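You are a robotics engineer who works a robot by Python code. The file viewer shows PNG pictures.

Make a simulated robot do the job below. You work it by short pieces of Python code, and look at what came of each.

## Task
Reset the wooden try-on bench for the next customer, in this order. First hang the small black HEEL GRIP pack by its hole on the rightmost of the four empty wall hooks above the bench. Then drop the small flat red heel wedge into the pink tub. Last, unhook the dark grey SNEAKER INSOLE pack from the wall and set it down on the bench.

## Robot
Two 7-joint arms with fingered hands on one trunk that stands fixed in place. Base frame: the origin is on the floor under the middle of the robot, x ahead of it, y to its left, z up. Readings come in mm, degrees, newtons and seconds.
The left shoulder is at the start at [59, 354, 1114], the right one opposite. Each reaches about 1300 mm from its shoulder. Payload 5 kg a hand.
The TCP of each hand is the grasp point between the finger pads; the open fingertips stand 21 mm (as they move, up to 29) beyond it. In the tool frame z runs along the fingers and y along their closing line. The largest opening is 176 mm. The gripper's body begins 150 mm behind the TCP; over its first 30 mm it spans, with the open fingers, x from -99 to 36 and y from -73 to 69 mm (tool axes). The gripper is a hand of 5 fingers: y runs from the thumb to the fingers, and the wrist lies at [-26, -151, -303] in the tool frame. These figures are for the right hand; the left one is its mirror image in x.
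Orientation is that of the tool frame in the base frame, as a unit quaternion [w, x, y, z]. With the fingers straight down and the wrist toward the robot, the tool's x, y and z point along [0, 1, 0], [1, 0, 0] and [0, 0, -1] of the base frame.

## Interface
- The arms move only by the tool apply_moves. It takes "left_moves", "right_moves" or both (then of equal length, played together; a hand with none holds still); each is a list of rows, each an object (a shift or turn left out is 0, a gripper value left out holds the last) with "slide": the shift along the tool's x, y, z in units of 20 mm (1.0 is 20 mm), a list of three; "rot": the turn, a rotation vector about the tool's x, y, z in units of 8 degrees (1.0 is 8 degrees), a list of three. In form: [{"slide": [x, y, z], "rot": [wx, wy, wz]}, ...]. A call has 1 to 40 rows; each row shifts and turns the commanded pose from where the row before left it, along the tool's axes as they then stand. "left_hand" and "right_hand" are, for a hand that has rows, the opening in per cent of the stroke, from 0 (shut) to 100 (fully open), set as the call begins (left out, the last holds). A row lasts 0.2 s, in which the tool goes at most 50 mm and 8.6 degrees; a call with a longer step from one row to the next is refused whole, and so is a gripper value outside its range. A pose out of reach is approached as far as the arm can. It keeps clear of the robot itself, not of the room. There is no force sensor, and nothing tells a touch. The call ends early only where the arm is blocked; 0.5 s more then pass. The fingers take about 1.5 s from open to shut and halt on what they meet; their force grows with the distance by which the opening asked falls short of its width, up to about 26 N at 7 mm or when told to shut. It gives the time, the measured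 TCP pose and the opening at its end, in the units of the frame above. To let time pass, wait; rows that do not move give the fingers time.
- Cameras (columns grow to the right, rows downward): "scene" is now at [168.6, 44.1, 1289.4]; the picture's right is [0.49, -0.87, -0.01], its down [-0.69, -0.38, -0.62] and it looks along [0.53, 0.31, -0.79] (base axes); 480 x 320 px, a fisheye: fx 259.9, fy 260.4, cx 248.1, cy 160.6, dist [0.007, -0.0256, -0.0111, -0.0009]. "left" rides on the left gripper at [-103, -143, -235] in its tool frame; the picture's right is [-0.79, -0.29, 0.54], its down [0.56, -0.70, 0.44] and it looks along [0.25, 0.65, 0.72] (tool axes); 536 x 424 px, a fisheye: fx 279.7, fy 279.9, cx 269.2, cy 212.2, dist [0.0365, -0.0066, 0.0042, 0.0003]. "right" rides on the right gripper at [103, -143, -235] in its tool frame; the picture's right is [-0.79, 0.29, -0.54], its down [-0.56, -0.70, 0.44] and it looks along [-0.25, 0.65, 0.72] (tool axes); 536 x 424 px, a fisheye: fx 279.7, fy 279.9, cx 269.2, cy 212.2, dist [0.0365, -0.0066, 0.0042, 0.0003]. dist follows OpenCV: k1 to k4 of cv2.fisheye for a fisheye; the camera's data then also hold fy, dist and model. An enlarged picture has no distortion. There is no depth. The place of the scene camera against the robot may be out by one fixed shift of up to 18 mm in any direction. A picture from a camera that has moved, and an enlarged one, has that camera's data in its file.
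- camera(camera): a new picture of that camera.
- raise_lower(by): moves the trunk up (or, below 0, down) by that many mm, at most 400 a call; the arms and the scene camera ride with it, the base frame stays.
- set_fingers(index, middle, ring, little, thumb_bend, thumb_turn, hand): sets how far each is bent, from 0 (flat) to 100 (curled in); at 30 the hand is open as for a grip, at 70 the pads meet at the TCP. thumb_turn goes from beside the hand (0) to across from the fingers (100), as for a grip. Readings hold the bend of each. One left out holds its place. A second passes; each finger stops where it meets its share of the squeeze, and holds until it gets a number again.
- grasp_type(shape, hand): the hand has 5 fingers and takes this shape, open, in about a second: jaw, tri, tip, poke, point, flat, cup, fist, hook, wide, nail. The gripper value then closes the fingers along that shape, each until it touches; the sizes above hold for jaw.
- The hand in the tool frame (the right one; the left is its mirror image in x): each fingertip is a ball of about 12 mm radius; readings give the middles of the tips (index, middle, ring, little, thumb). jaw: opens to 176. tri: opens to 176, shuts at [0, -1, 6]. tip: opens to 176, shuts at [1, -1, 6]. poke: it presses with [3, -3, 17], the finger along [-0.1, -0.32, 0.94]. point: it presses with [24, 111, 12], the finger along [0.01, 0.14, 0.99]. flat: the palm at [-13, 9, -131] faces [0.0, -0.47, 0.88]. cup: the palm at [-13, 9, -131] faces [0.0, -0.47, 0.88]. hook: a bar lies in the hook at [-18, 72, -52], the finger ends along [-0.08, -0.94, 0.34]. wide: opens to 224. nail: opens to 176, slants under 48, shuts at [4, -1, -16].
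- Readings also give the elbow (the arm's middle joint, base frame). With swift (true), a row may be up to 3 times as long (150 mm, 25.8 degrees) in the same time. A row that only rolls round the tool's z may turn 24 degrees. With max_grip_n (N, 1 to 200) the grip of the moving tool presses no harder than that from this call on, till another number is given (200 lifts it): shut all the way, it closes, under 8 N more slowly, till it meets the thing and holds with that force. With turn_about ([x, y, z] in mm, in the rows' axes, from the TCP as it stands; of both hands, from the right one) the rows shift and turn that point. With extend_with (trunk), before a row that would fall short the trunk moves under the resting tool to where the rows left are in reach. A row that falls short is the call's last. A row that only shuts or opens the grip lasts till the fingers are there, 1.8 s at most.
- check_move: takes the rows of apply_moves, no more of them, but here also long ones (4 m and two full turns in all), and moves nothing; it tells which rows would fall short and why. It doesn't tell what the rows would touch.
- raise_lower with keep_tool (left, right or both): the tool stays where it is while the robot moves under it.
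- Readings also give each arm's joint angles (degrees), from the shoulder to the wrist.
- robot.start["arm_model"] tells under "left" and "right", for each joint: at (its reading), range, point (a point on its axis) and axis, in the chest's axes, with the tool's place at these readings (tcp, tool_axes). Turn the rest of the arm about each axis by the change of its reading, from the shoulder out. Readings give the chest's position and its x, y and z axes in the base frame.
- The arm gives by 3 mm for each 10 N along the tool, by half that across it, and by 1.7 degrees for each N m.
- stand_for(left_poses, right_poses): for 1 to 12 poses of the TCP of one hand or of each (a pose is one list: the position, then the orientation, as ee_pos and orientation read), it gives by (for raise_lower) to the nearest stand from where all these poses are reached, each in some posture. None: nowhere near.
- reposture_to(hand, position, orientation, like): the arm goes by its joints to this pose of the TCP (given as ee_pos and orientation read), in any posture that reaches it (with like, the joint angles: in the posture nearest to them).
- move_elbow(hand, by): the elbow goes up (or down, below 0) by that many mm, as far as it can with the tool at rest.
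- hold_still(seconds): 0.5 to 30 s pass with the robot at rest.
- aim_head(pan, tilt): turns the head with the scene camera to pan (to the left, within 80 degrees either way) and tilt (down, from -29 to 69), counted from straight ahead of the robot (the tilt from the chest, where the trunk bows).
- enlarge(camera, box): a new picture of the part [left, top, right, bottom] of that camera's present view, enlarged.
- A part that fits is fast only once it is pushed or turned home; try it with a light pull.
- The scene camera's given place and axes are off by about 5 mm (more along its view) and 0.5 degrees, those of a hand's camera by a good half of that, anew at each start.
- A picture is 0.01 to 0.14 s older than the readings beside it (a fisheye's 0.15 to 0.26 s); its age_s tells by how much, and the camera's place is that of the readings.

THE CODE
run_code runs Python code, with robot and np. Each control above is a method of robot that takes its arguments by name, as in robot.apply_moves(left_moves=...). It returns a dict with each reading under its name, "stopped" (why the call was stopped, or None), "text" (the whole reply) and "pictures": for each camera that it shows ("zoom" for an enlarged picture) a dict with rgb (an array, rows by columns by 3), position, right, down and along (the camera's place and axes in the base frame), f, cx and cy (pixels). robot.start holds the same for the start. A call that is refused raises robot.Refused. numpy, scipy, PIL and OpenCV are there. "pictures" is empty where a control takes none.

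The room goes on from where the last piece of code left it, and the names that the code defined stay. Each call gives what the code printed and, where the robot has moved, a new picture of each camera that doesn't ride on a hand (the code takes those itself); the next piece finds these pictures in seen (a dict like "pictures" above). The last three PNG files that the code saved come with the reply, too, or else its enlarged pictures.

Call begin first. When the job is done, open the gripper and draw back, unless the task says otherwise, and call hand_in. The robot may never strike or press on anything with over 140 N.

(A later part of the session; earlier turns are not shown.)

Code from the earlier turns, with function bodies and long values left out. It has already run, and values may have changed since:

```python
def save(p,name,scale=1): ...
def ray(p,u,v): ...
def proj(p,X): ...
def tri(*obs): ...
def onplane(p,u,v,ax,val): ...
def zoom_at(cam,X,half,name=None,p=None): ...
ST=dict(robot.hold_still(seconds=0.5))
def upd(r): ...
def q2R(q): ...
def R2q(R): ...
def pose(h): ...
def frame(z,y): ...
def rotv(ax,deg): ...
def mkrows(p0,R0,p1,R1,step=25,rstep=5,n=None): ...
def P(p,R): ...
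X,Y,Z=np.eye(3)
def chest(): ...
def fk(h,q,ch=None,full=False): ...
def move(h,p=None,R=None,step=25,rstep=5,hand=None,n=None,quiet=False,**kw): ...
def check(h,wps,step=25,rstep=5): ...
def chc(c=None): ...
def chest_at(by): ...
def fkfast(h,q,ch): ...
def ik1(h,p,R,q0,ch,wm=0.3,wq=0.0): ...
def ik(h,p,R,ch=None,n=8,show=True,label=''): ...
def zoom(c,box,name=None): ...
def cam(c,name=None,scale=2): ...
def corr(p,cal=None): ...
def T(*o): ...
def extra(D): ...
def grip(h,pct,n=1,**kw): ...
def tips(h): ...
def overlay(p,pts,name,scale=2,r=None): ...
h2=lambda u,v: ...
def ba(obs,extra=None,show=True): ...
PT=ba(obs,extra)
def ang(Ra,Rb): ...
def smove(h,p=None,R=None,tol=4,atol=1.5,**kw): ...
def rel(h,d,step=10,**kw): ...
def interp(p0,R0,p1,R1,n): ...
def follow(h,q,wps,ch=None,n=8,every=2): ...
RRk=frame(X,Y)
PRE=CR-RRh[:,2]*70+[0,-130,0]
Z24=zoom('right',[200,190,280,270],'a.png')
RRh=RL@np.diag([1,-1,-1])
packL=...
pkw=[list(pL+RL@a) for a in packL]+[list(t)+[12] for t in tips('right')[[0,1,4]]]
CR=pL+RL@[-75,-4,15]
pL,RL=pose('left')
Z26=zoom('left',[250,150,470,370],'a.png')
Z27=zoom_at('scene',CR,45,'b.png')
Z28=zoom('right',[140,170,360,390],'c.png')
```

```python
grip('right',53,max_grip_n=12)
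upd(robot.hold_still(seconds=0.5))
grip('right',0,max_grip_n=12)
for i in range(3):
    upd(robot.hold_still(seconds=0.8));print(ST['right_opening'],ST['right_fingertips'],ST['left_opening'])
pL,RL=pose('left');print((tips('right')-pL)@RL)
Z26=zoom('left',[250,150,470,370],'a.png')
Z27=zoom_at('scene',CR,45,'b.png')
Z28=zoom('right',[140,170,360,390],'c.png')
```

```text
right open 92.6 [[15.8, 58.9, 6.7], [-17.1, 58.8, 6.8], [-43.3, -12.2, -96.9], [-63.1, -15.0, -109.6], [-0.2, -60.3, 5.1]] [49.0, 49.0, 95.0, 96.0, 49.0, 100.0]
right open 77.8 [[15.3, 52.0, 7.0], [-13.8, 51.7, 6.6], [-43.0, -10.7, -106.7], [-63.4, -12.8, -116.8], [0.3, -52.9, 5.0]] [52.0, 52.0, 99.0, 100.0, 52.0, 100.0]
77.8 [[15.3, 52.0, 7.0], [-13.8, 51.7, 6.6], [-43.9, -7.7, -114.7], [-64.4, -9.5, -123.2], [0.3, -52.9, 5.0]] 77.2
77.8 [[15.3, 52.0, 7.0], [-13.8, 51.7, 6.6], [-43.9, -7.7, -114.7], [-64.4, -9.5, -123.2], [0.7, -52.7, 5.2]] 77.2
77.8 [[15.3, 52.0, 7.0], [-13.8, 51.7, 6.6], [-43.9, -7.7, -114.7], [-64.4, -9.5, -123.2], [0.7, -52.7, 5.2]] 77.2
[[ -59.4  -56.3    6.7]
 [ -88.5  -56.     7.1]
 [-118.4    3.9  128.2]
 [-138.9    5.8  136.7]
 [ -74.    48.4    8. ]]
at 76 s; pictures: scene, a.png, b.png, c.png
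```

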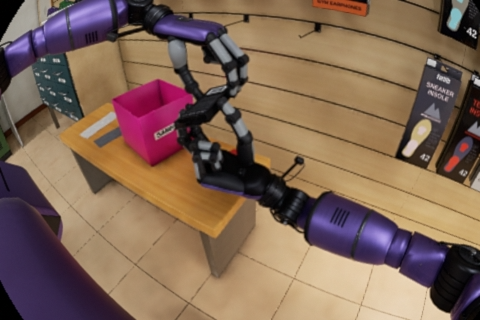

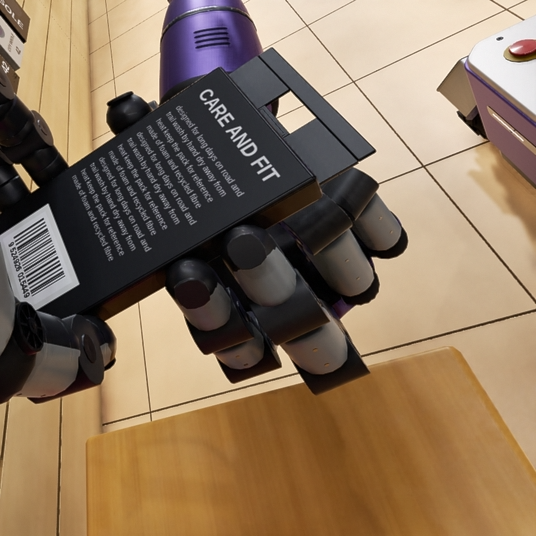

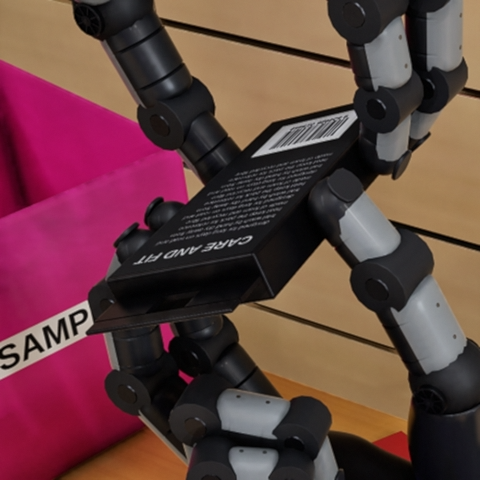

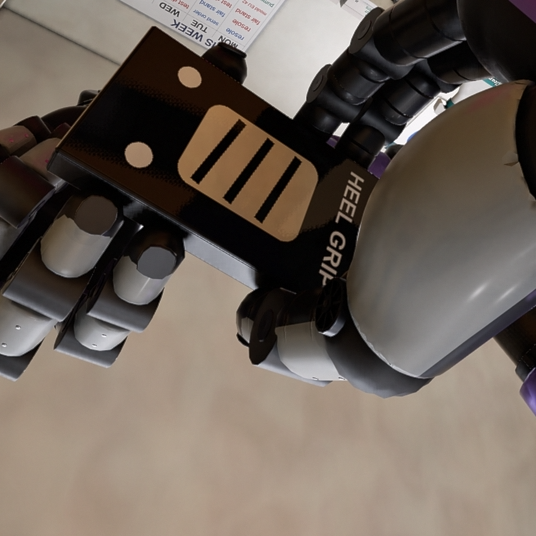

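```python
grip('left',68)
upd(robot.hold_still(seconds=0.7));print(ST['right_opening'],ST['left_opening'])
Z29=zoom('right',[140,170,360,390],'a.png')
assert 70<ST['right_opening']<85 and ST['left_opening']>105
rel('left',-RL[:,2]*80,step=12)
Z30=zoom('left',[270,180,450,360],'b.png')
Z31=zoom_at('scene',CR,45,'c.png')
print(ST['right_opening'])
```

```text
left open 118.8 [[-14.8, 71.8, 7.4], [15.0, 72.2, 5.9], [43.0, -11.7, -96.4], [63.9, -12.7, -110.6], [0.2, -73.5, 5.1]] [43.0, 43.0, 95.0, 97.0, 43.0, 99.0]
78.4 118.7
left at [744.9 451.1 872.4] err [ 0.4  2.2 -0.3] ang 0.0 open 118.7 q [-21.4 110.9  53.7  92.1 156.4 -70.2 -66.9] elbow [268.4, 811.3, 1044.6]
78.0
at 81 s; pictures: scene, a.png, b.png, c.png
```

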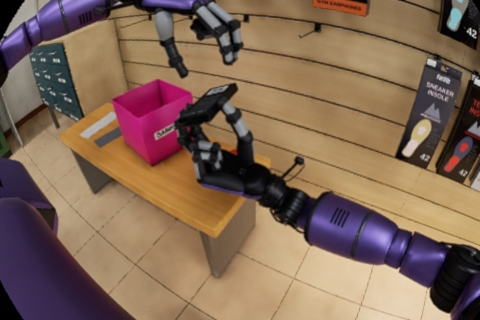

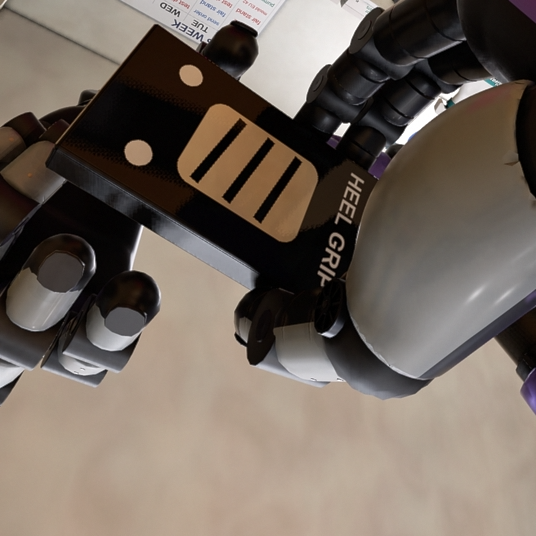

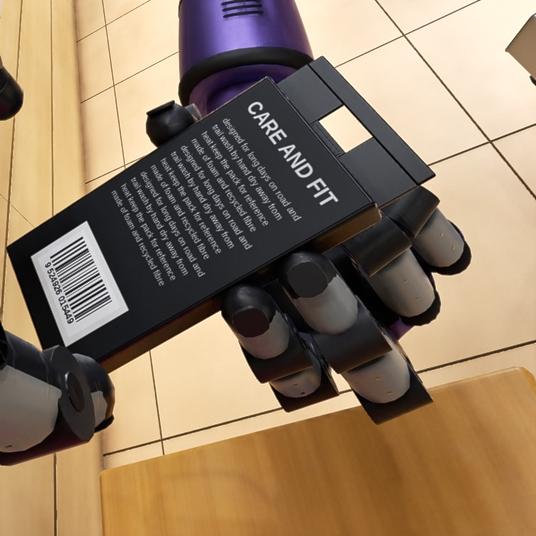

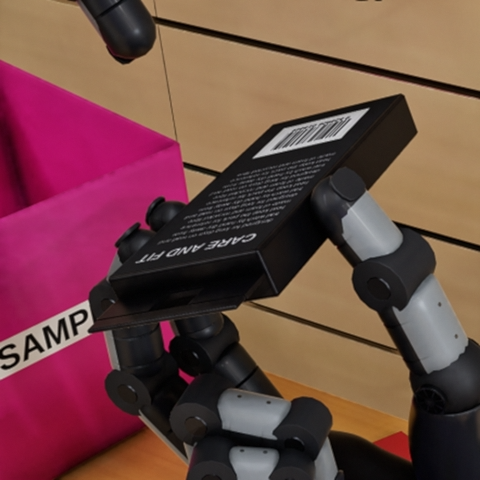

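```python
R0L=frame(-Z,X)
RLv=rotv(Z,-15)@rotv(Y,-25)@R0L;PV=np.array([840,640,960.])
print(RLv, PV+RLv@[-103,-143,-235])
follow('left',ST['left_joint angles'],[([740,560,950],pose('left')[1]),(PV,RLv)],n=4)
check('left',[([740,560,950],pose('left')[1]),(PV,RLv)])
pR,RR=pose('right')
check('right',[(pR+[0,-100,0],RR),([880,298,842],RRk),([1060,298,835],RRk)],step=40,rstep=7)
```

```text
[[ 0.3  0.9  0.4]
 [ 1.  -0.2 -0.1]
 [ 0.   0.4 -0.9]] [ 592.2  599.8 1112.5]
[741 505 913] q [-25 110  62  85 154 -79 -66] e 0 mg 10 elb [ 281  813 1032] wr [ 724  751 1146]
[740 560 950] q [-28 110  68  77 153 -88 -66] e 0 mg 11 elb [ 287  811 1031] wr [ 724  806 1183]
[790 600 955] q [-22 100  69  90 133 -65 -38] e 0 mg 31 elb [216 840 987] wr [ 635  804 1178]
[840 640 960] q [-17  96  67 103  95 -53   6] e 0 mg 41 elb [191 847 970] wr [ 591  734 1171]
19 every row is in reach
left fingertips at the last pose, as now bent (base frame): [[902.0, 604.0, 985.0], [909.0, 633.0, 986.0], [800.0, 692.0, 1043.0], [800.0, 713.0, 1054.0], [778.0, 653.0, 925.0]]
22 every row is in reach
right fingertips at the last pose, as now bent (base frame): [[1066.0, 349.0, 822.0], [1066.0, 349.0, 852.0], [944.0, 290.0, 880.0], [936.0, 288.0, 901.0], [1064.0, 244.0, 836.0]]
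at 81 s; pictures: scene
```

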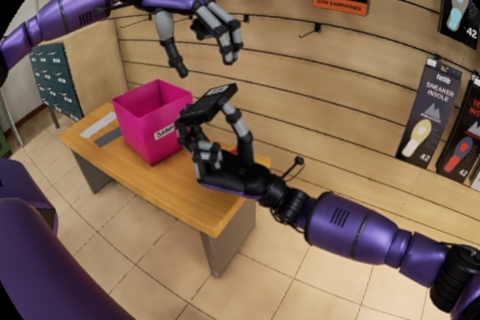

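```python
smove('left',[740,560,950],pose('left')[1],tol=8,atol=2)
smove('left',PV,RLv,tol=8,atol=2,rstep=6)
smove('right',pR+[20,-90,10],RR,step=20,tol=8,atol=2)
smove('right',[885,299,842],RRk,step=15,rstep=4,tol=8,atol=2)
upd(robot.aim_head(pan=20,tilt=10))
L4=cam('left','l.png')
Z32=zoom_at('left',[950,299,900],70,'a.png',L4)
Z33=zoom_at('scene',[950,299,900],45,'b.png')
```

```text
left at [740.6 557.1 948.3] err [ 0.6 -2.9 -1.7] ang 0.4 open 118.7 q [-18.2 111.4  55.   77.2 157.9 -85.8 -68.7] elbow [260.5, 807.4, 1056.9]
left at [839.3 638.5 963.7] err [-0.7 -1.5  3.7] ang 0.8 open 118.8 q [  5.   98.3  42.9 103.3  97.7 -50.6   6.3] elbow [165.3, 844.9, 993.7]
right at [695.2 315.2 794.7] err [-0.7 -0.7  0.9] ang 0.0 open 78.5 q [  87.8    4.1  -98.2   76.  -137.4  -52.7   29.7] elbow [569.3, -352.2, 704.2]
right at [886.6 300.1 841.8] err [ 1.6  1.1 -0.2] ang 0.2 open 78.0 q [ 86.6  -4.5 -70.5  98.8  -9.8 -59.8 -27.2] elbow [566.9, -279.8, 709.0]
at 94 s; pictures: scene, l.png, a.png, b.png
```

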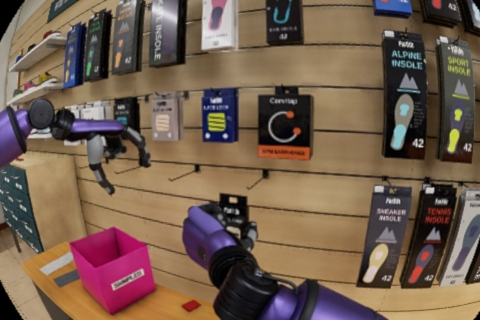

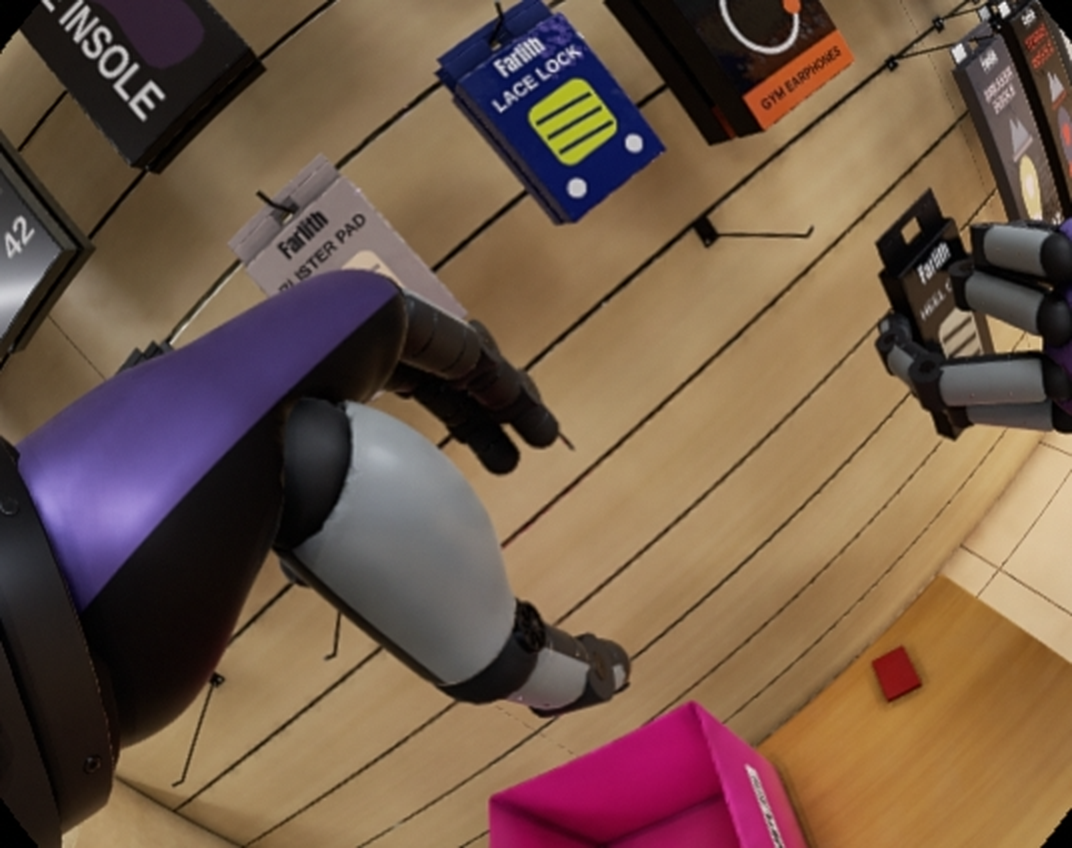

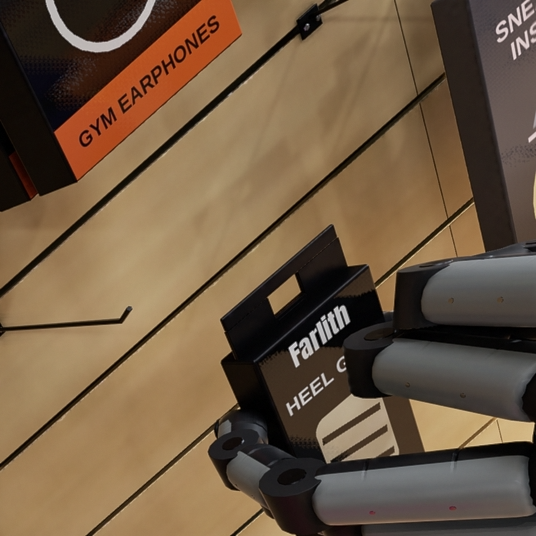

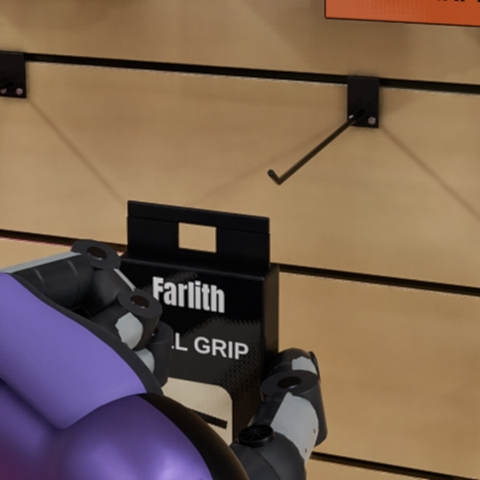

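```python
print('tip',T((Z32,129,309),(Z33,271,173)),'bend',T((Z32,122,321),(Z33,280,182)))
print('tip3',T((Z32,129,309),(Z33,271,173),(Z24,410,138)),T((Z32,122,321),(Z33,280,182),(Z24,364,140)))
pR,RR=pose('right')
for a,b in(((268,295),(179,222)),((295,273),(216,226)),((303,292),(216,253)),((276,315),(179,248)),((220,320),(128,201)),((332,224),(270,217))):
    Xp,e=T((Z32,*a),(Z33,*b));print(Xp,(Xp-pR)@RR,e)
rel('right',[85,0,0],step=15)
upd(robot.hold_still(seconds=0.5))
Z34=zoom_at('left',[1000,299,908],40,'a.png')
Z35=zoom_at('scene',[1000,299,908],20,'b.png')
```

```text
tip (array([1007.7,  299.5,  912.4]), [0.5, 0.5]) bend (array([1021.5,  298.8,  902.3]), [0.1, 0.1])
tip3 (array([1006.5,  299.6,  913.4]), [0.7, 1.2, 1.1]) (array([1020.2,  299. ,  903.2]), [0.7, 0.8, 0.9])
[890.2 308.3 918.8] [-77.5   8.7   3.3] [0.7, 0.7]
[891.1 287.9 918.1] [-76.8 -11.7   4.2] [0.1, 0.1]
[890.5 287.6 904.3] [-63.1 -12.    3.6] [0.9, 0.9]
[889.9 308.3 905. ] [-63.7   8.6   3. ] [1.0, 1.0]
[891.8 338.4 926.4] [-85.1  38.8   4.9] [0.5, 0.5]
[890.8 257.9 926.4] [-85.2 -41.6   4. ] [0.2, 0.2]
right at [969.8 301.9 839.2] err [-2.1  2.2 -2.1] ang 0.0 open 78.0 q [ 99.8  -1.7 -80.8  88.1  -6.3 -51.4 -11.3] elbow [602.2, -304.7, 809.6]
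at 96 s; pictures: scene, a.png, b.png
```

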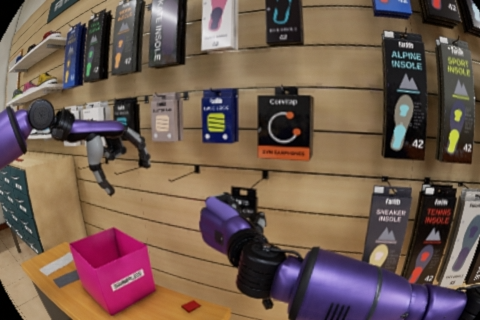

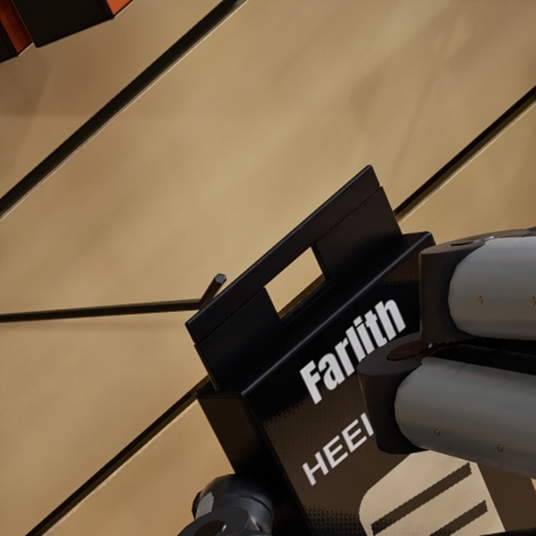

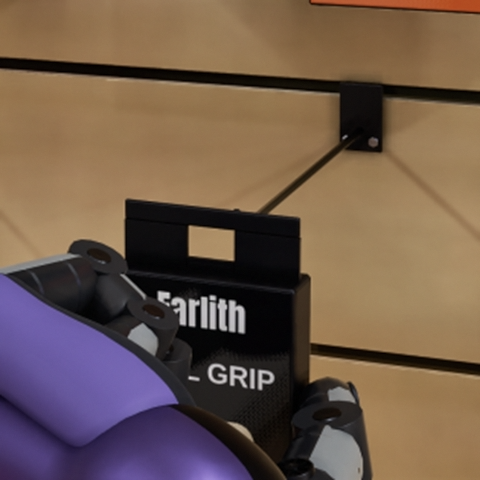

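```python
def hole(Za,Zb,pa,pb):
    Xs=[T((Za,*a),(Zb,*b)) for a,b in zip(pa,pb)]
    c=np.mean([x[0] for x in Xs],0);print('hole',c,'top',np.mean([x[0] for x in Xs[:2]],0),[x[1][0] for x in Xs],'tool',(c-pose('right')[0])@pose('right')[1]);return c
hc=hole(Z34,Z35,[(264,286),(311,245),(326,279),(281,319)],[(188,226),(234,230),(234,262),(188,256)])
print(T((Z34,220,278),(Z35,237,213)),proj(corr(Z34),[1007.7,299.5,912.4]),proj(corr(Z35),[1007.7,299.5,912.4]))
rel('right',np.array([998,299.4,910])-hc,step=8)
upd(robot.hold_still(seconds=0.5))
Z36=zoom_at('left',[1005,299,908],36,'a.png')
Z37=zoom_at('scene',[1005,299,908],20,'b.png')
```

```text
hole [974.5 299.7 908.3] top [974.6 299.7 915.2] [1.8, 1.6, 1.9, 1.7] tool [-68.4  -1.    4. ]
(array([1006.8,  299.4,  912.6]), [1.7, 1.7]) [220.9 282.8] [238.4 209.3]
right at [995.5 301.5 841. ] err [ 1.4  1.  -0.6] ang 0.2 open 78.0 q [103.4  -1.6 -83.9  84.7  -5.4 -48.7  -6.9] elbow [607.0, -303.1, 840.0]
at 98 s; pictures: scene, a.png, b.png
```

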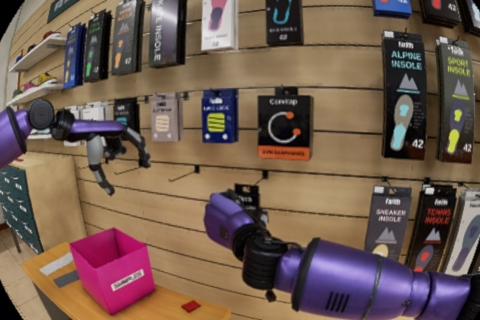

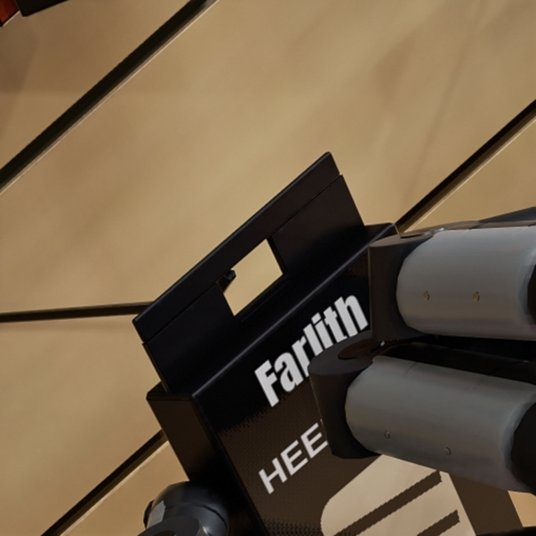

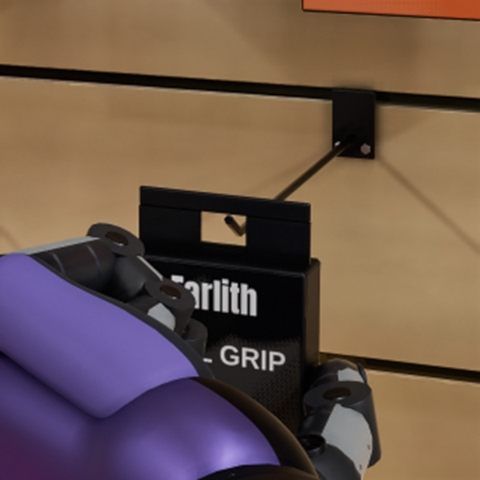

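```python
hc=hole(Z36,Z37,[(219,283),(269,238),(285,275),(236,317)],[(200,211),(246,215),(246,246),(200,241)])
tp=T((Z36,230,275),(Z37,229,220));print(tp)
d=tp[0]+[1.5,0,-2.3]-hc;print(d)
assert np.abs(d[1:]).max()<4
rel('right',[0,d[1],d[2]],step=5)
rel('right',[d[0],0,0],step=4)
upd(robot.hold_still(seconds=0.5))
Z38=zoom_at('left',[1010,299,908],36,'a.png')
Z39=zoom_at('scene',[1010,299,908],20,'b.png')
```

```text
hole [998.4 299.7 910. ] top [998.3 299.7 916.9] [1.0, 0.9, 1.2, 1.4] tool [-69.1  -1.8   2.8]
(array([1006.7,  299.8,  911.7]), [1.4, 1.4])
[ 9.8  0.1 -0.6]
right at [995.6 301.6 841.1] err [ 0.  -0.1  0.8] ang 0.0 open 78.0 q [103.4  -1.5 -83.9  84.7  -5.2 -48.6  -7. ] elbow [607.0, -303.1, 840.0]
right at [1003.5  301.7  843.2] err [-1.9  0.1  2.1] ang 0.0 open 78.0 q [105.2  -1.6 -85.5  83.5  -4.8 -47.6  -4.9] elbow [605.9, -304.5, 851.9]
at 100 s; pictures: scene, a.png, b.png
```

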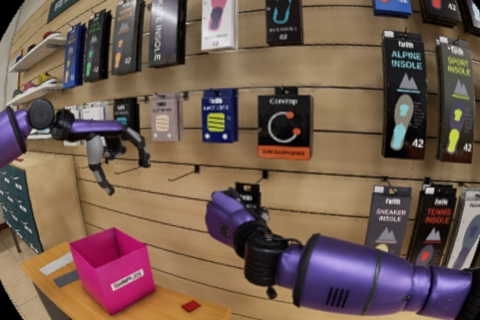

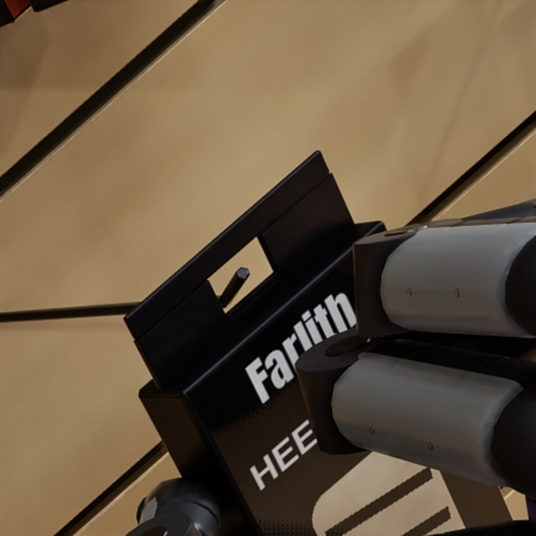

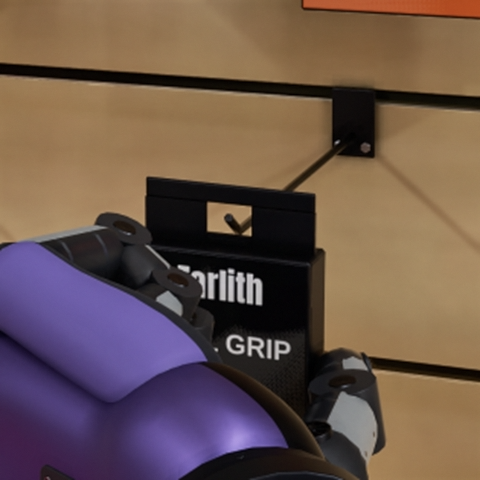

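```python
hc=hole(Z38,Z39,[(207,280),(257,236),(273,272),(224,314)],[(206,201),(252,205),(252,236),(206,231)])
rel('right',[8,0,-6.5],step=4)
rel('right',[10,0,-5],step=4)
upd(robot.hold_still(seconds=0.5))
Z38=zoom_at('left',[1020,299,903],36,'a.png')
Z39=zoom_at('scene',[1020,299,903],20,'b.png')
```

```text
hole [1007.8  300.1  911.6] top [1007.7  300.1  918.5] [1.2, 1.0, 1.4, 1.6] tool [-68.9  -1.4   4.1]
right at [1011.3  301.1  835.3] err [-0.4 -0.5 -0.9] ang 0.0 open 78.0 q [104.6  -1.6 -85.5  82.4  -5.5 -46.7  -4.7] elbow [606.1, -301.5, 848.9]
right at [1021.2  299.3  831.2] err [-0.1 -1.8  0.9] ang 0.0 open 78.0 q [104.2  -1.8 -85.4  80.8  -5.9 -45.3  -4.6] elbow [606.6, -304.9, 844.4]
at 102 s; pictures: scene, a.png, b.png
```

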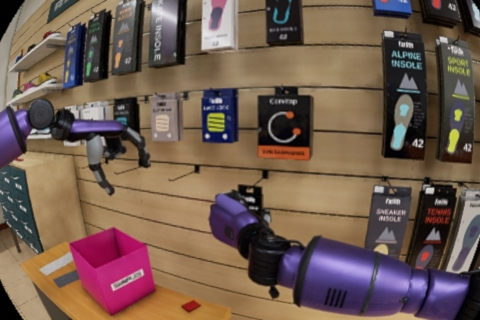

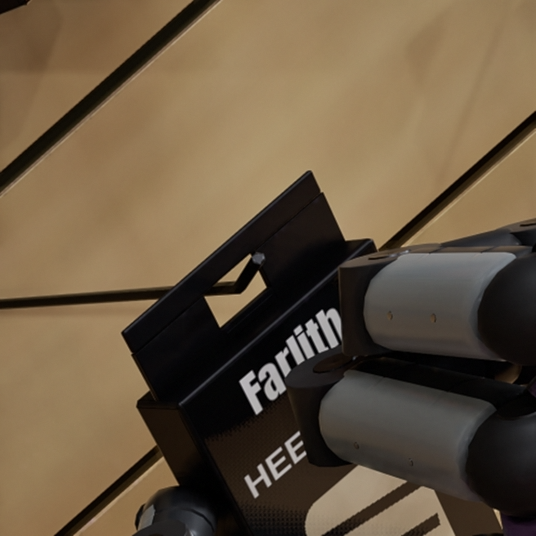

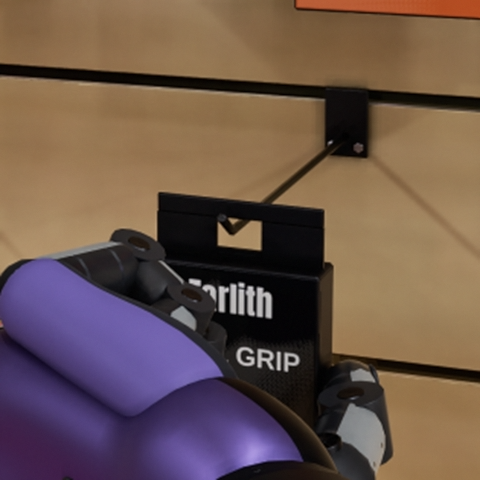

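```python
hc=hole(Z38,Z39,[(203,296),(251,253),(267,288),(219,329)],[(218,216),(262,220),(262,251),(218,246)])
rel('right',[42,0.7,0.5],step=7)
upd(robot.hold_still(seconds=0.5))
Z38=zoom_at('left',[1045,299,903],40,'a.png')
Z39=zoom_at('scene',[1045,299,903],20,'b.png')
```

```text
hole [1026.   298.   899.4] top [1025.8  298.   906.4] [1.0, 1.0, 1.5, 1.6] tool [-68.3  -1.2   4.7]
right at [1063.4  300.3  831.4] err [ 0.1  0.3 -0.2] ang 0.0 open 78.2 q [104.6  -3.3 -85.2  73.8  -5.9 -39.7  -4.2] elbow [606.7, -289.4, 853.7]
at 104 s; pictures: scene, a.png, b.png
```

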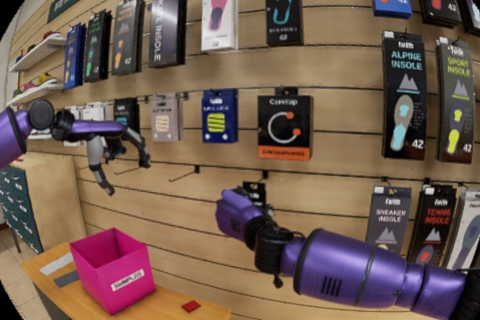

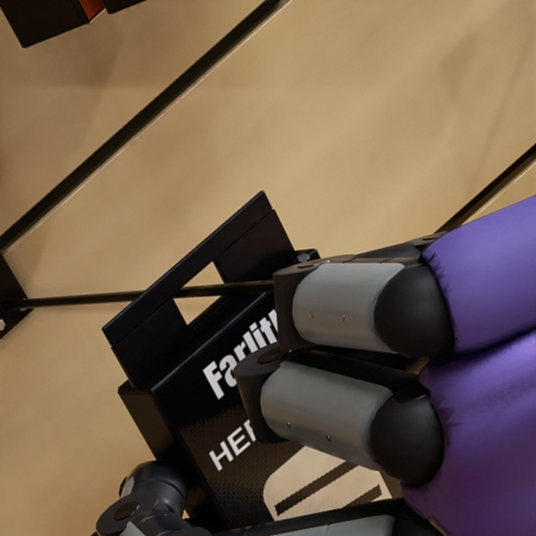

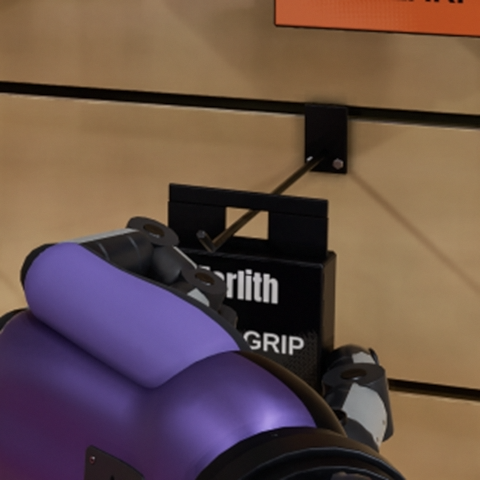

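```python
rel('right',[0,0,-2],step=5)
grip('right',52)
upd(robot.hold_still(seconds=0.5))
grip('right',66)
upd(robot.hold_still(seconds=0.5))
Z38=zoom_at('left',[1045,299,860],60,'a.png')
rel('right',[-60,0,0],step=10)
rel('right',[-130,-30,0],step=20)
upd(robot.hold_still(seconds=2))
Z40=zoom_at('left',[1065,299,820],65,'b.png')
Z41=zoom_at('scene',[1065,299,830],45,'c.png')
```

```text
right at [1064.1  301.2  830.6] err [0.5 1.  1.5] ang 0.0 open 78.4 q [104.4  -3.2 -85.2  73.7  -6.1 -39.6  -4.1] elbow [604.2, -292.5, 848.1]
right open 90.8 [[15.1, 57.6, 6.7], [-15.6, 58.2, 6.8], [-43.6, -9.3, -100.5], [-63.8, -13.7, -110.5], [0.1, -60.4, 5.4]] [49.0, 49.0, 96.0, 97.0, 49.0, 100.0]
right open 112.7 [[15.1, 70.7, 6.9], [-14.6, 69.9, 7.4], [-43.0, -11.9, -97.3], [-63.7, -15.0, -108.5], [0.3, -72.7, 5.0]] [44.0, 44.0, 95.0, 96.0, 45.0, 99.0]
right at [1003.5  300.5  829.3] err [0.2 0.4 0.3] ang 0.0 open 113.0 q [103.7  -1.5 -85.4  83.5  -6.2 -47.5  -4.9] elbow [606.0, -306.5, 839.7]
right at [873.7 268.9 829.3] err [ 0.2 -1.6  0. ] ang 0.4 open 113.0 q [102.3   2.8 -86.8 103.9  -7.  -63.3  -5.5] elbow [608.5, -341.3, 831.9]
at 114 s; pictures: scene, a.png, b.png, c.png
```

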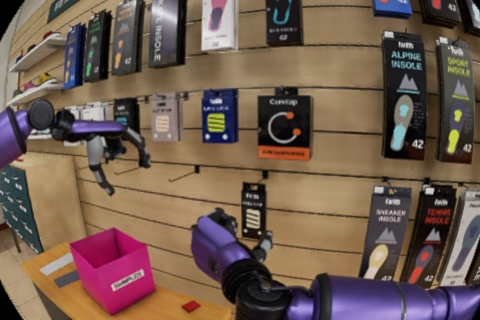

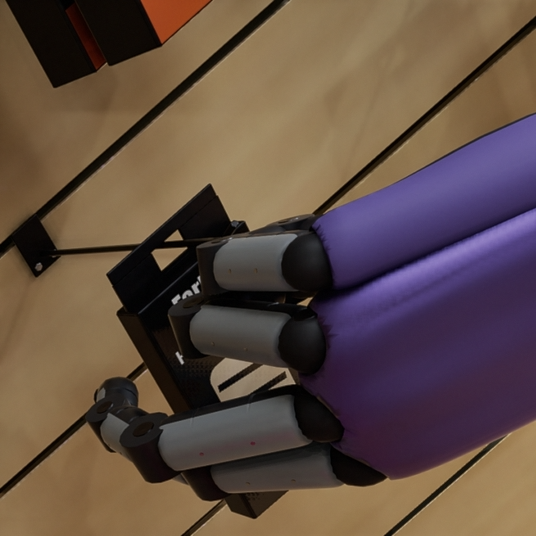

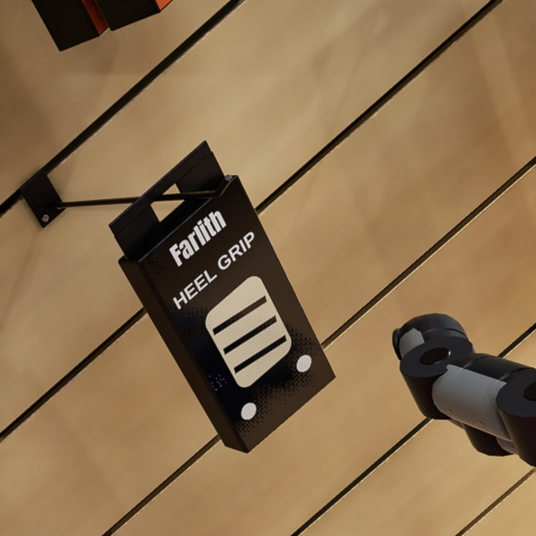

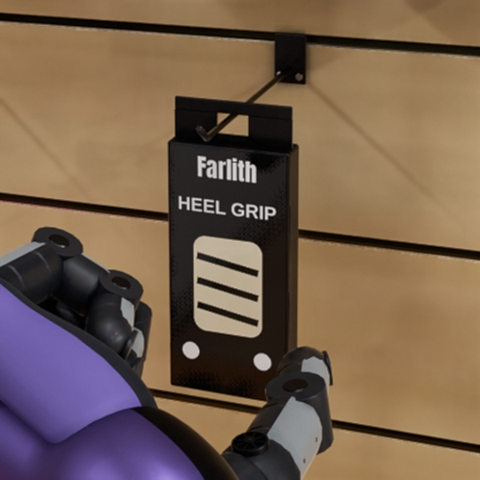

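```python
smove('right',[790,20,850],RRk,step=25,tol=8,atol=2)
wy=np.array([0.335,0.942,0]);RW=frame(-Z,wy);RW2=frame(-Z,-wy)
print('y+');q=follow('left',ST['left_joint angles'],[([780,560,850],R0L),([850,490,680],RW),([897,489,455],RW),([897,489,700],RW)],n=4)
print('y-');q=follow('left',ST['left_joint angles'],[([780,560,850],R0L),([850,490,680],RW2),([897,489,455],RW2)],n=4)
check('left',[([780,560,850],R0L),([850,490,680],RW),([897,489,455],RW)],step=40,rstep=8)
r=upd(robot.grasp_type(shape='nail',hand='left'));print(r['left_fingertips'],r['left_opening'])
for pc in(36,31,27,24): grip('left',pc);upd(robot.hold_still(seconds=0.5));print(ST['left_opening'],ST['left_fingertips'])
```

```text
right at [790.9  22.2 848.8] err [ 0.9  2.2 -1.2] ang 0.5 open 113.1 q [102.   31.8 -84.9 136.2  -4.  -66.2  -6.4] elbow [550.3, -585.2, 837.8]
y+
[808 599 909] q [  4 104  40 108  92 -58  24] e 0 mg 36 elb [ 195  832 1041] wr [ 601  655 1171]
[780 560 850] q [  1 112  37 111  93 -64  37] e 0 mg 33 elb [ 227  807 1096] wr [ 629  586 1153]
[815 525 765] q [-11 127  37 114  79 -71  89] e 0 mg 20 elb [ 321  739 1162] wr [ 677  459 1068]
[850 490 680] q [-29 141  45 103  84 -88 124] e 0 mg 6 elb [ 455  651 1140] wr [775 357 983]
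[874 490 568] q [-43 140  50  99  75 -86 128] e 0 mg 7 elb [ 497  652 1059] wr [798 356 870]
[897 489 455] q [-54 143  52  93  68 -82 130] e 0 mg 4 elb [531 635 984] wr [822 356 758]
[897 489 578] q [-46 140  56  96  73 -89 125] e 0 mg 7 elb [ 504  653 1036] wr [822 356 880]
[897 489 700] q [-39 139  59  95  78 -95 118] e 0 mg 8 elb [ 481  657 1086] wr [ 822  356 1003]
y-
[808 599 909] q [  4 104  40 108  92 -58  24] e 0 mg 36 elb [ 195  832 1041] wr [ 601  655 1171]
[780 560 850] q [  1 112  37 111  93 -64  37] e 0 mg 33 elb [ 227  807 1096] wr [ 629  586 1153]
[815 525 765] q [-26 114  53  93 128 -61 -39] e 0 mg 33 elb [ 308  799 1048] wr [ 750  663 1068]
[850 490 680] q [-49 132  65  65 143 -90 -97] e 0 mg 15 elb [ 470  700 1011] wr [925 623 983]
[874 490 568] q [ -57  136   63   60  143  -84 -104] e 0 mg 9 elb [499 680 963] wr [949 623 870]
[897 489 455] q [ -66  142   61   49  147  -81 -112] e 0 mg 0 elb [534 639 904] wr [972 622 758]
19 every row is in reach
left fingertips at the last pose, as now bent (base frame): [[934.0, 549.0, 448.0], [906.0, 560.0, 449.0], [850.0, 490.0, 552.0], [831.0, 496.0, 564.0], [871.0, 417.0, 451.0]]
[[-0.7, 97.9, 6.2], [16.7, -6.4, -82.3], [44.4, -12.9, -97.2], [64.2, -13.9, -109.5], [-1.1, -99.9, 4.4]] 167.7
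left open 62.9 [[0.0, 44.6, -0.5], [15.1, -7.0, -83.4], [42.8, -11.4, -96.9], [64.4, -14.1, -107.5], [1.4, -45.1, -2.0]] [58.0, 93.0, 95.0, 96.0, 48.0, 100.0]
62.9 [[0.0, 44.6, -0.5], [15.1, -7.0, -83.4], [42.8, -11.4, -96.9], [64.4, -14.1, -107.5], [0.1, -45.3, -2.6]]
left open 54.6 [[-0.8, 38.7, -9.0], [15.5, -7.5, -83.0], [42.5, -13.3, -98.4], [63.6, -13.8, -109.7], [-1.9, -39.6, -10.3]] [64.0, 93.0, 95.0, 96.0, 48.0, 100.0]
54.4 [[-0.8, 38.7, -9.0], [16.5, -7.0, -81.9], [43.3, -12.7, -96.7], [63.9, -14.0, -108.1], [-1.6, -40.5, -10.1]]
left open 48.5 [[-2.0, 37.3, -15.3], [14.9, -6.3, -82.4], [44.7, -11.6, -97.0], [63.1, -13.6, -108.2], [-3.3, -37.9, -15.5]] [68.0, 93.0, 95.0, 96.0, 35.0, 100.0]
48.5 [[-2.0, 37.3, -15.3], [14.9, -6.3, -82.4], [44.7, -11.6, -97.0], [63.1, -13.6, -108.2], [-3.3, -37.9, -15.5]]
left open 41.3 [[-3.2, 34.0, -14.9], [14.7, -6.3, -82.5], [44.1, -13.0, -97.0], [63.7, -14.9, -107.8], [-3.0, -34.9, -17.1]] [70.0, 93.0, 95.0, 96.0, 35.0, 100.0]
41.3 [[-3.2, 34.0, -14.9], [14.7, -6.3, -82.5], [43.9, -11.8, -97.6], [64.0, -14.4, -108.4], [-3.0, -34.9, -17.1]]
at 126 s; pictures: scene
```

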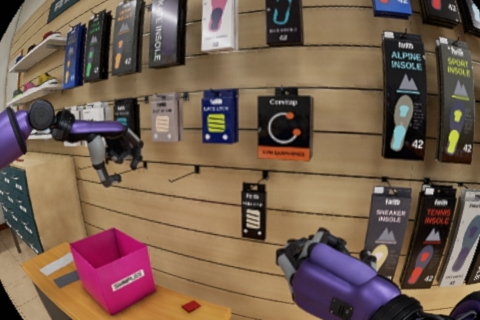

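```python
grip('left',30)
upd(robot.aim_head(pan=30,tilt=30))
smove('left',[760,560,850],R0L,tol=8,atol=2)
smove('left',[810,490,640],RW,tol=8,atol=2,rstep=6)
smove('left',[850,489,550],RW,tol=6,atol=2,step=15)
smove('left',[897,489,510],RW,tol=6,atol=2,step=12)
upd(robot.hold_still(seconds=0.5));print(ST['left_opening'],ST['left_fingertips'])
L5=cam('left','l.png')
Z42=zoom_at('left',[900,487,470],45,'a.png',L5)
Z43=zoom_at('scene',[900,487,485],22,'b.png')
```

```text
left open 53.2 [[-1.5, 38.7, -9.9], [14.7, -6.3, -82.5], [43.9, -11.8, -97.6], [64.0, -14.4, -108.4], [-1.7, -42.1, -13.3]] [64.0, 93.0, 95.0, 96.0, 48.0, 100.0]
left at [756.9 563.  849. ] err [-3.1  3.  -1. ] ang 0.5 open 53.2 q [  3.2 108.7  38.  113.6  92.  -67.6  37.4] elbow [199.1, 821.1, 1073.2]
left at [812.3 484.6 641.1] err [ 2.3 -5.4  1.1] ang 0.4 open 53.2 q [-32.2 137.4  47.2 109.3  79.9 -89.7 129.9] elbow [436.7, 673.8, 1119.6]
left at [848.  491.6 553.7] err [-2.   2.6  3.7] ang 0.7 open 53.2 q [-42.4 138.3  48.8 104.1  73.2 -85.7 130.5] elbow [477.3, 666.6, 1062.9]
left at [897.2 488.4 506.4] err [ 0.2 -0.6 -3.6] ang 0.4 open 53.2 q [-48.8 142.7  49.6  94.7  72.3 -82.5 129.5] elbow [508.1, 635.2, 1030.4]
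53.2 [[-1.5, 38.7, -9.9], [14.7, -6.3, -82.5], [43.9, -11.8, -97.6], [64.0, -14.4, -108.4], [-2.5, -40.6, -12.7]]
at 138 s; pictures: scene, l.png, a.png, b.png
```

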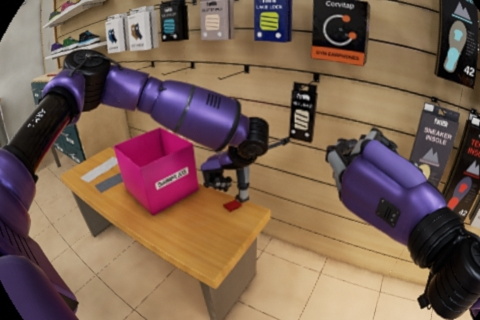

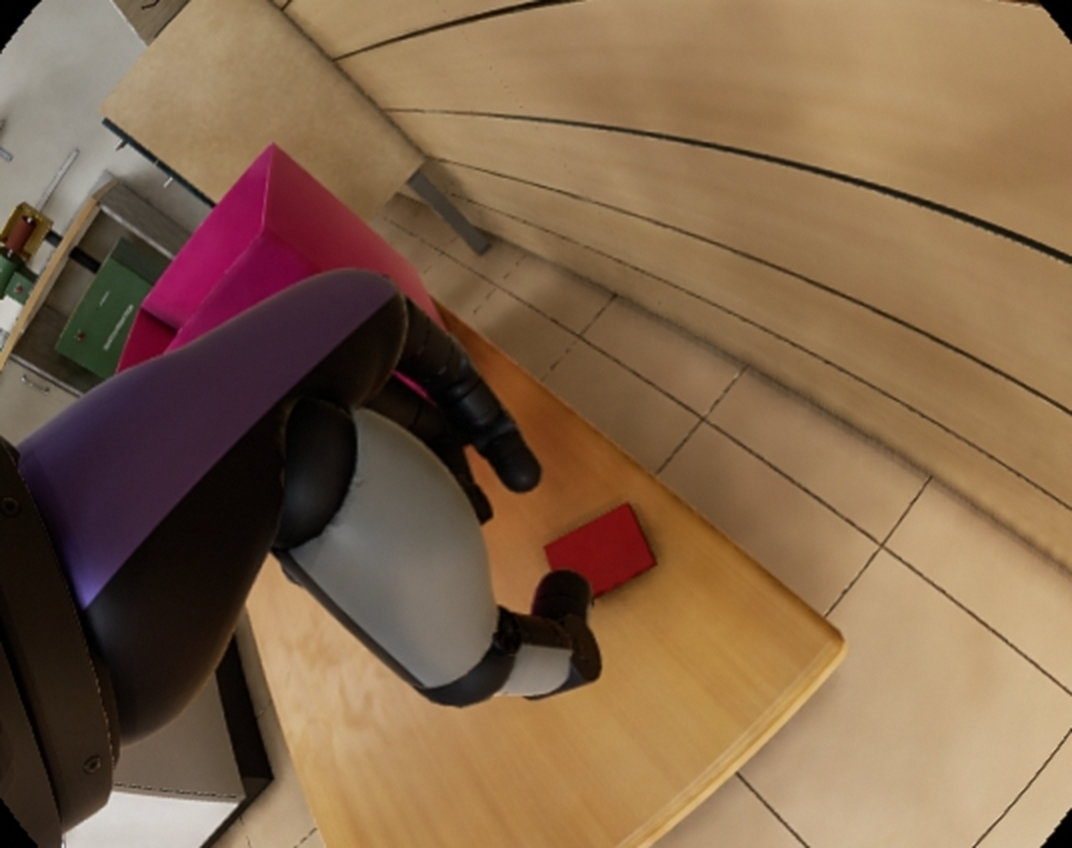

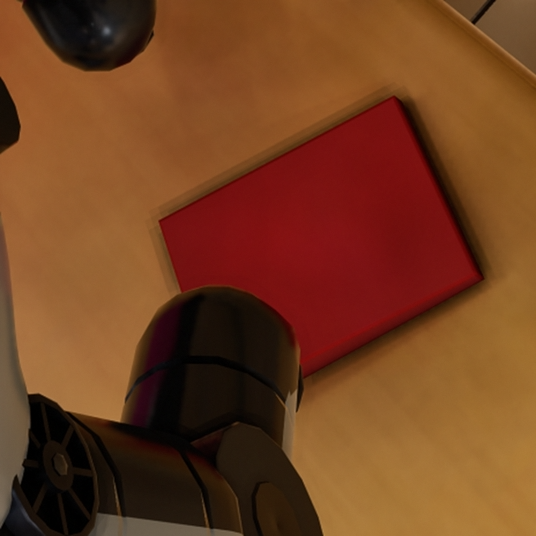

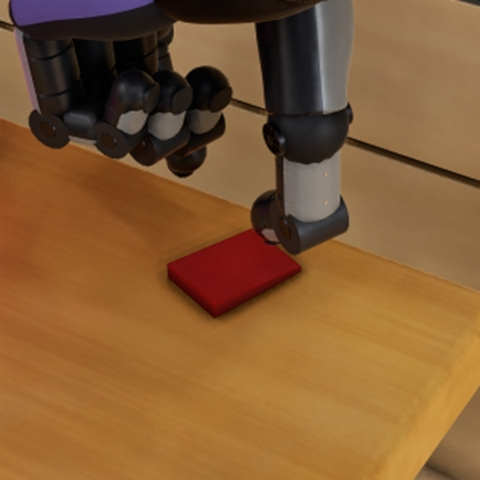

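```python
print('w1',T((Z42,397,97),(Z43,253,229)),'w2',T((Z42,481,277),(Z43,301,266)),'w4',T((Z42,159,221),(Z43,167,265)))
print([onplane(corr(Z42),*a,2,z) for a,z in(((397,97),454),((481,277),454),((159,221),460))])
print([onplane(corr(Z43),*a,2,z) for a,z in(((301,266),454),((214,305),460),((167,265),460),((214,317),451))])
print(tips('left'))
pp=[list(t)+[12] for t in tips('left')[[0,4]]]+[PT[k] for k in('w1','w2','w3','w4')]
overlay(Z43,pp,'b.png')
Z44=zoom('left',[230,210,340,320]);overlay(Z44,pp,'a.png',1)
Z45=zoom_at('right',[900,487,490],30);overlay(Z45,pp,'c.png',1)
```

```text
w1 (array([939.8, 499.8, 448.6]), [0.2, 0.2]) w2 (array([924.4, 458. , 449.8]), [0.2, 0.2]) w4 (array([883.2, 520.5, 455.5]), [0.4, 0.4])
[array([939.9, 496.8, 454. ]), array([924.8, 455.8, 454. ]), array([884.1, 517.9, 460. ])]
[array([920.2, 455.6, 454. ]), array([864.2, 476.3, 460. ]), array([878.7, 516.8, 460. ]), array([864.5, 477. , 451. ])]
[[911.  524.7 515.3]
 [880.8 487.6 587.9]
 [851.5 492.  603. ]
 [831.6 496.2 613.8]
 [885.8 449.5 518.1]]
at 138 s; pictures: b.png, a.png, c.png
```

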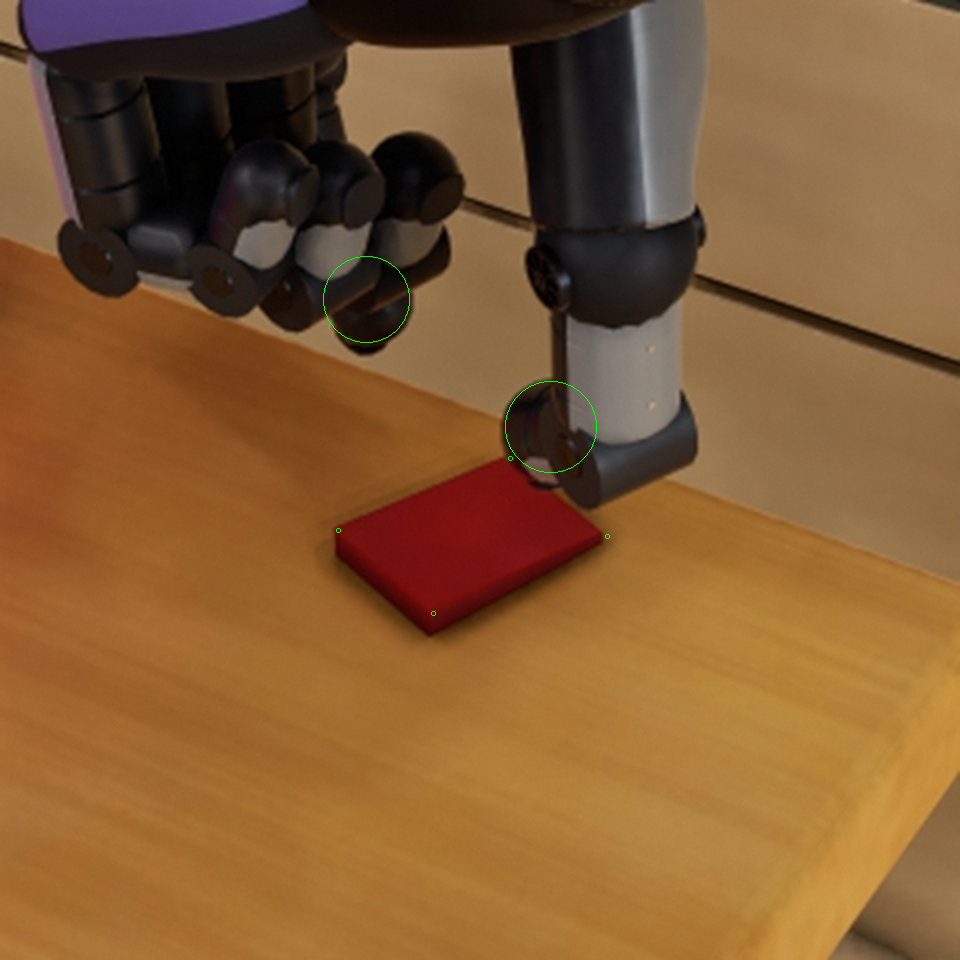

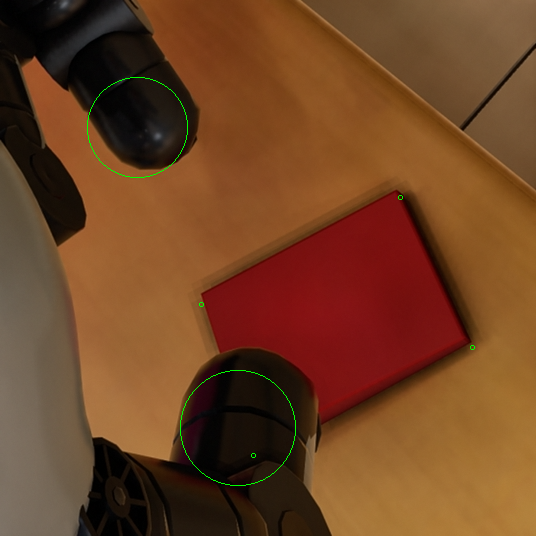

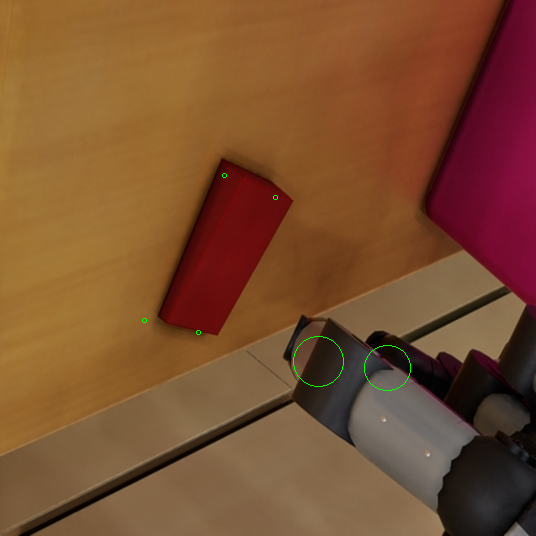

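```python
smove('left',[895.7,491.1,480],RW,step=10,tol=6)
upd(robot.hold_still(seconds=0.5))
p,R=pose('left');d=np.array([895.7,491.1,467])-p;print(d)
rel('left',d,step=6)
upd(robot.hold_still(seconds=0.5));print(tips('left')[[0,4]],ST['left_opening'])
Z44=zoom('left',[230,210,340,320],'a.png')
Z43=zoom_at('scene',[900,487,470],18,'b.png')
Z45=zoom_at('right',[900,487,470],22,'c.png')
```

```text
left at [898.  491.4 478.9] err [ 2.3  0.3 -1.1] ang 0.5 open 53.2 q [-50.5 143.   48.6  94.2  70.6 -80.8 130.6] elbow [511.5, 631.7, 1020.7]
[ -2.2  -0.4 -11.9]
left at [894.2 491.9 467.7] err [-1.5  0.8  0.7] ang 0.1 open 53.2 q [-51.3 143.1  48.2  94.3  70.1 -80.2 131.4] elbow [515.3, 632.6, 1014.1]
[[908.7 527.8 478.2]
 [882.9 452.8 480.5]] 53.2
at 141 s; pictures: scene, a.png, b.png, c.png
```

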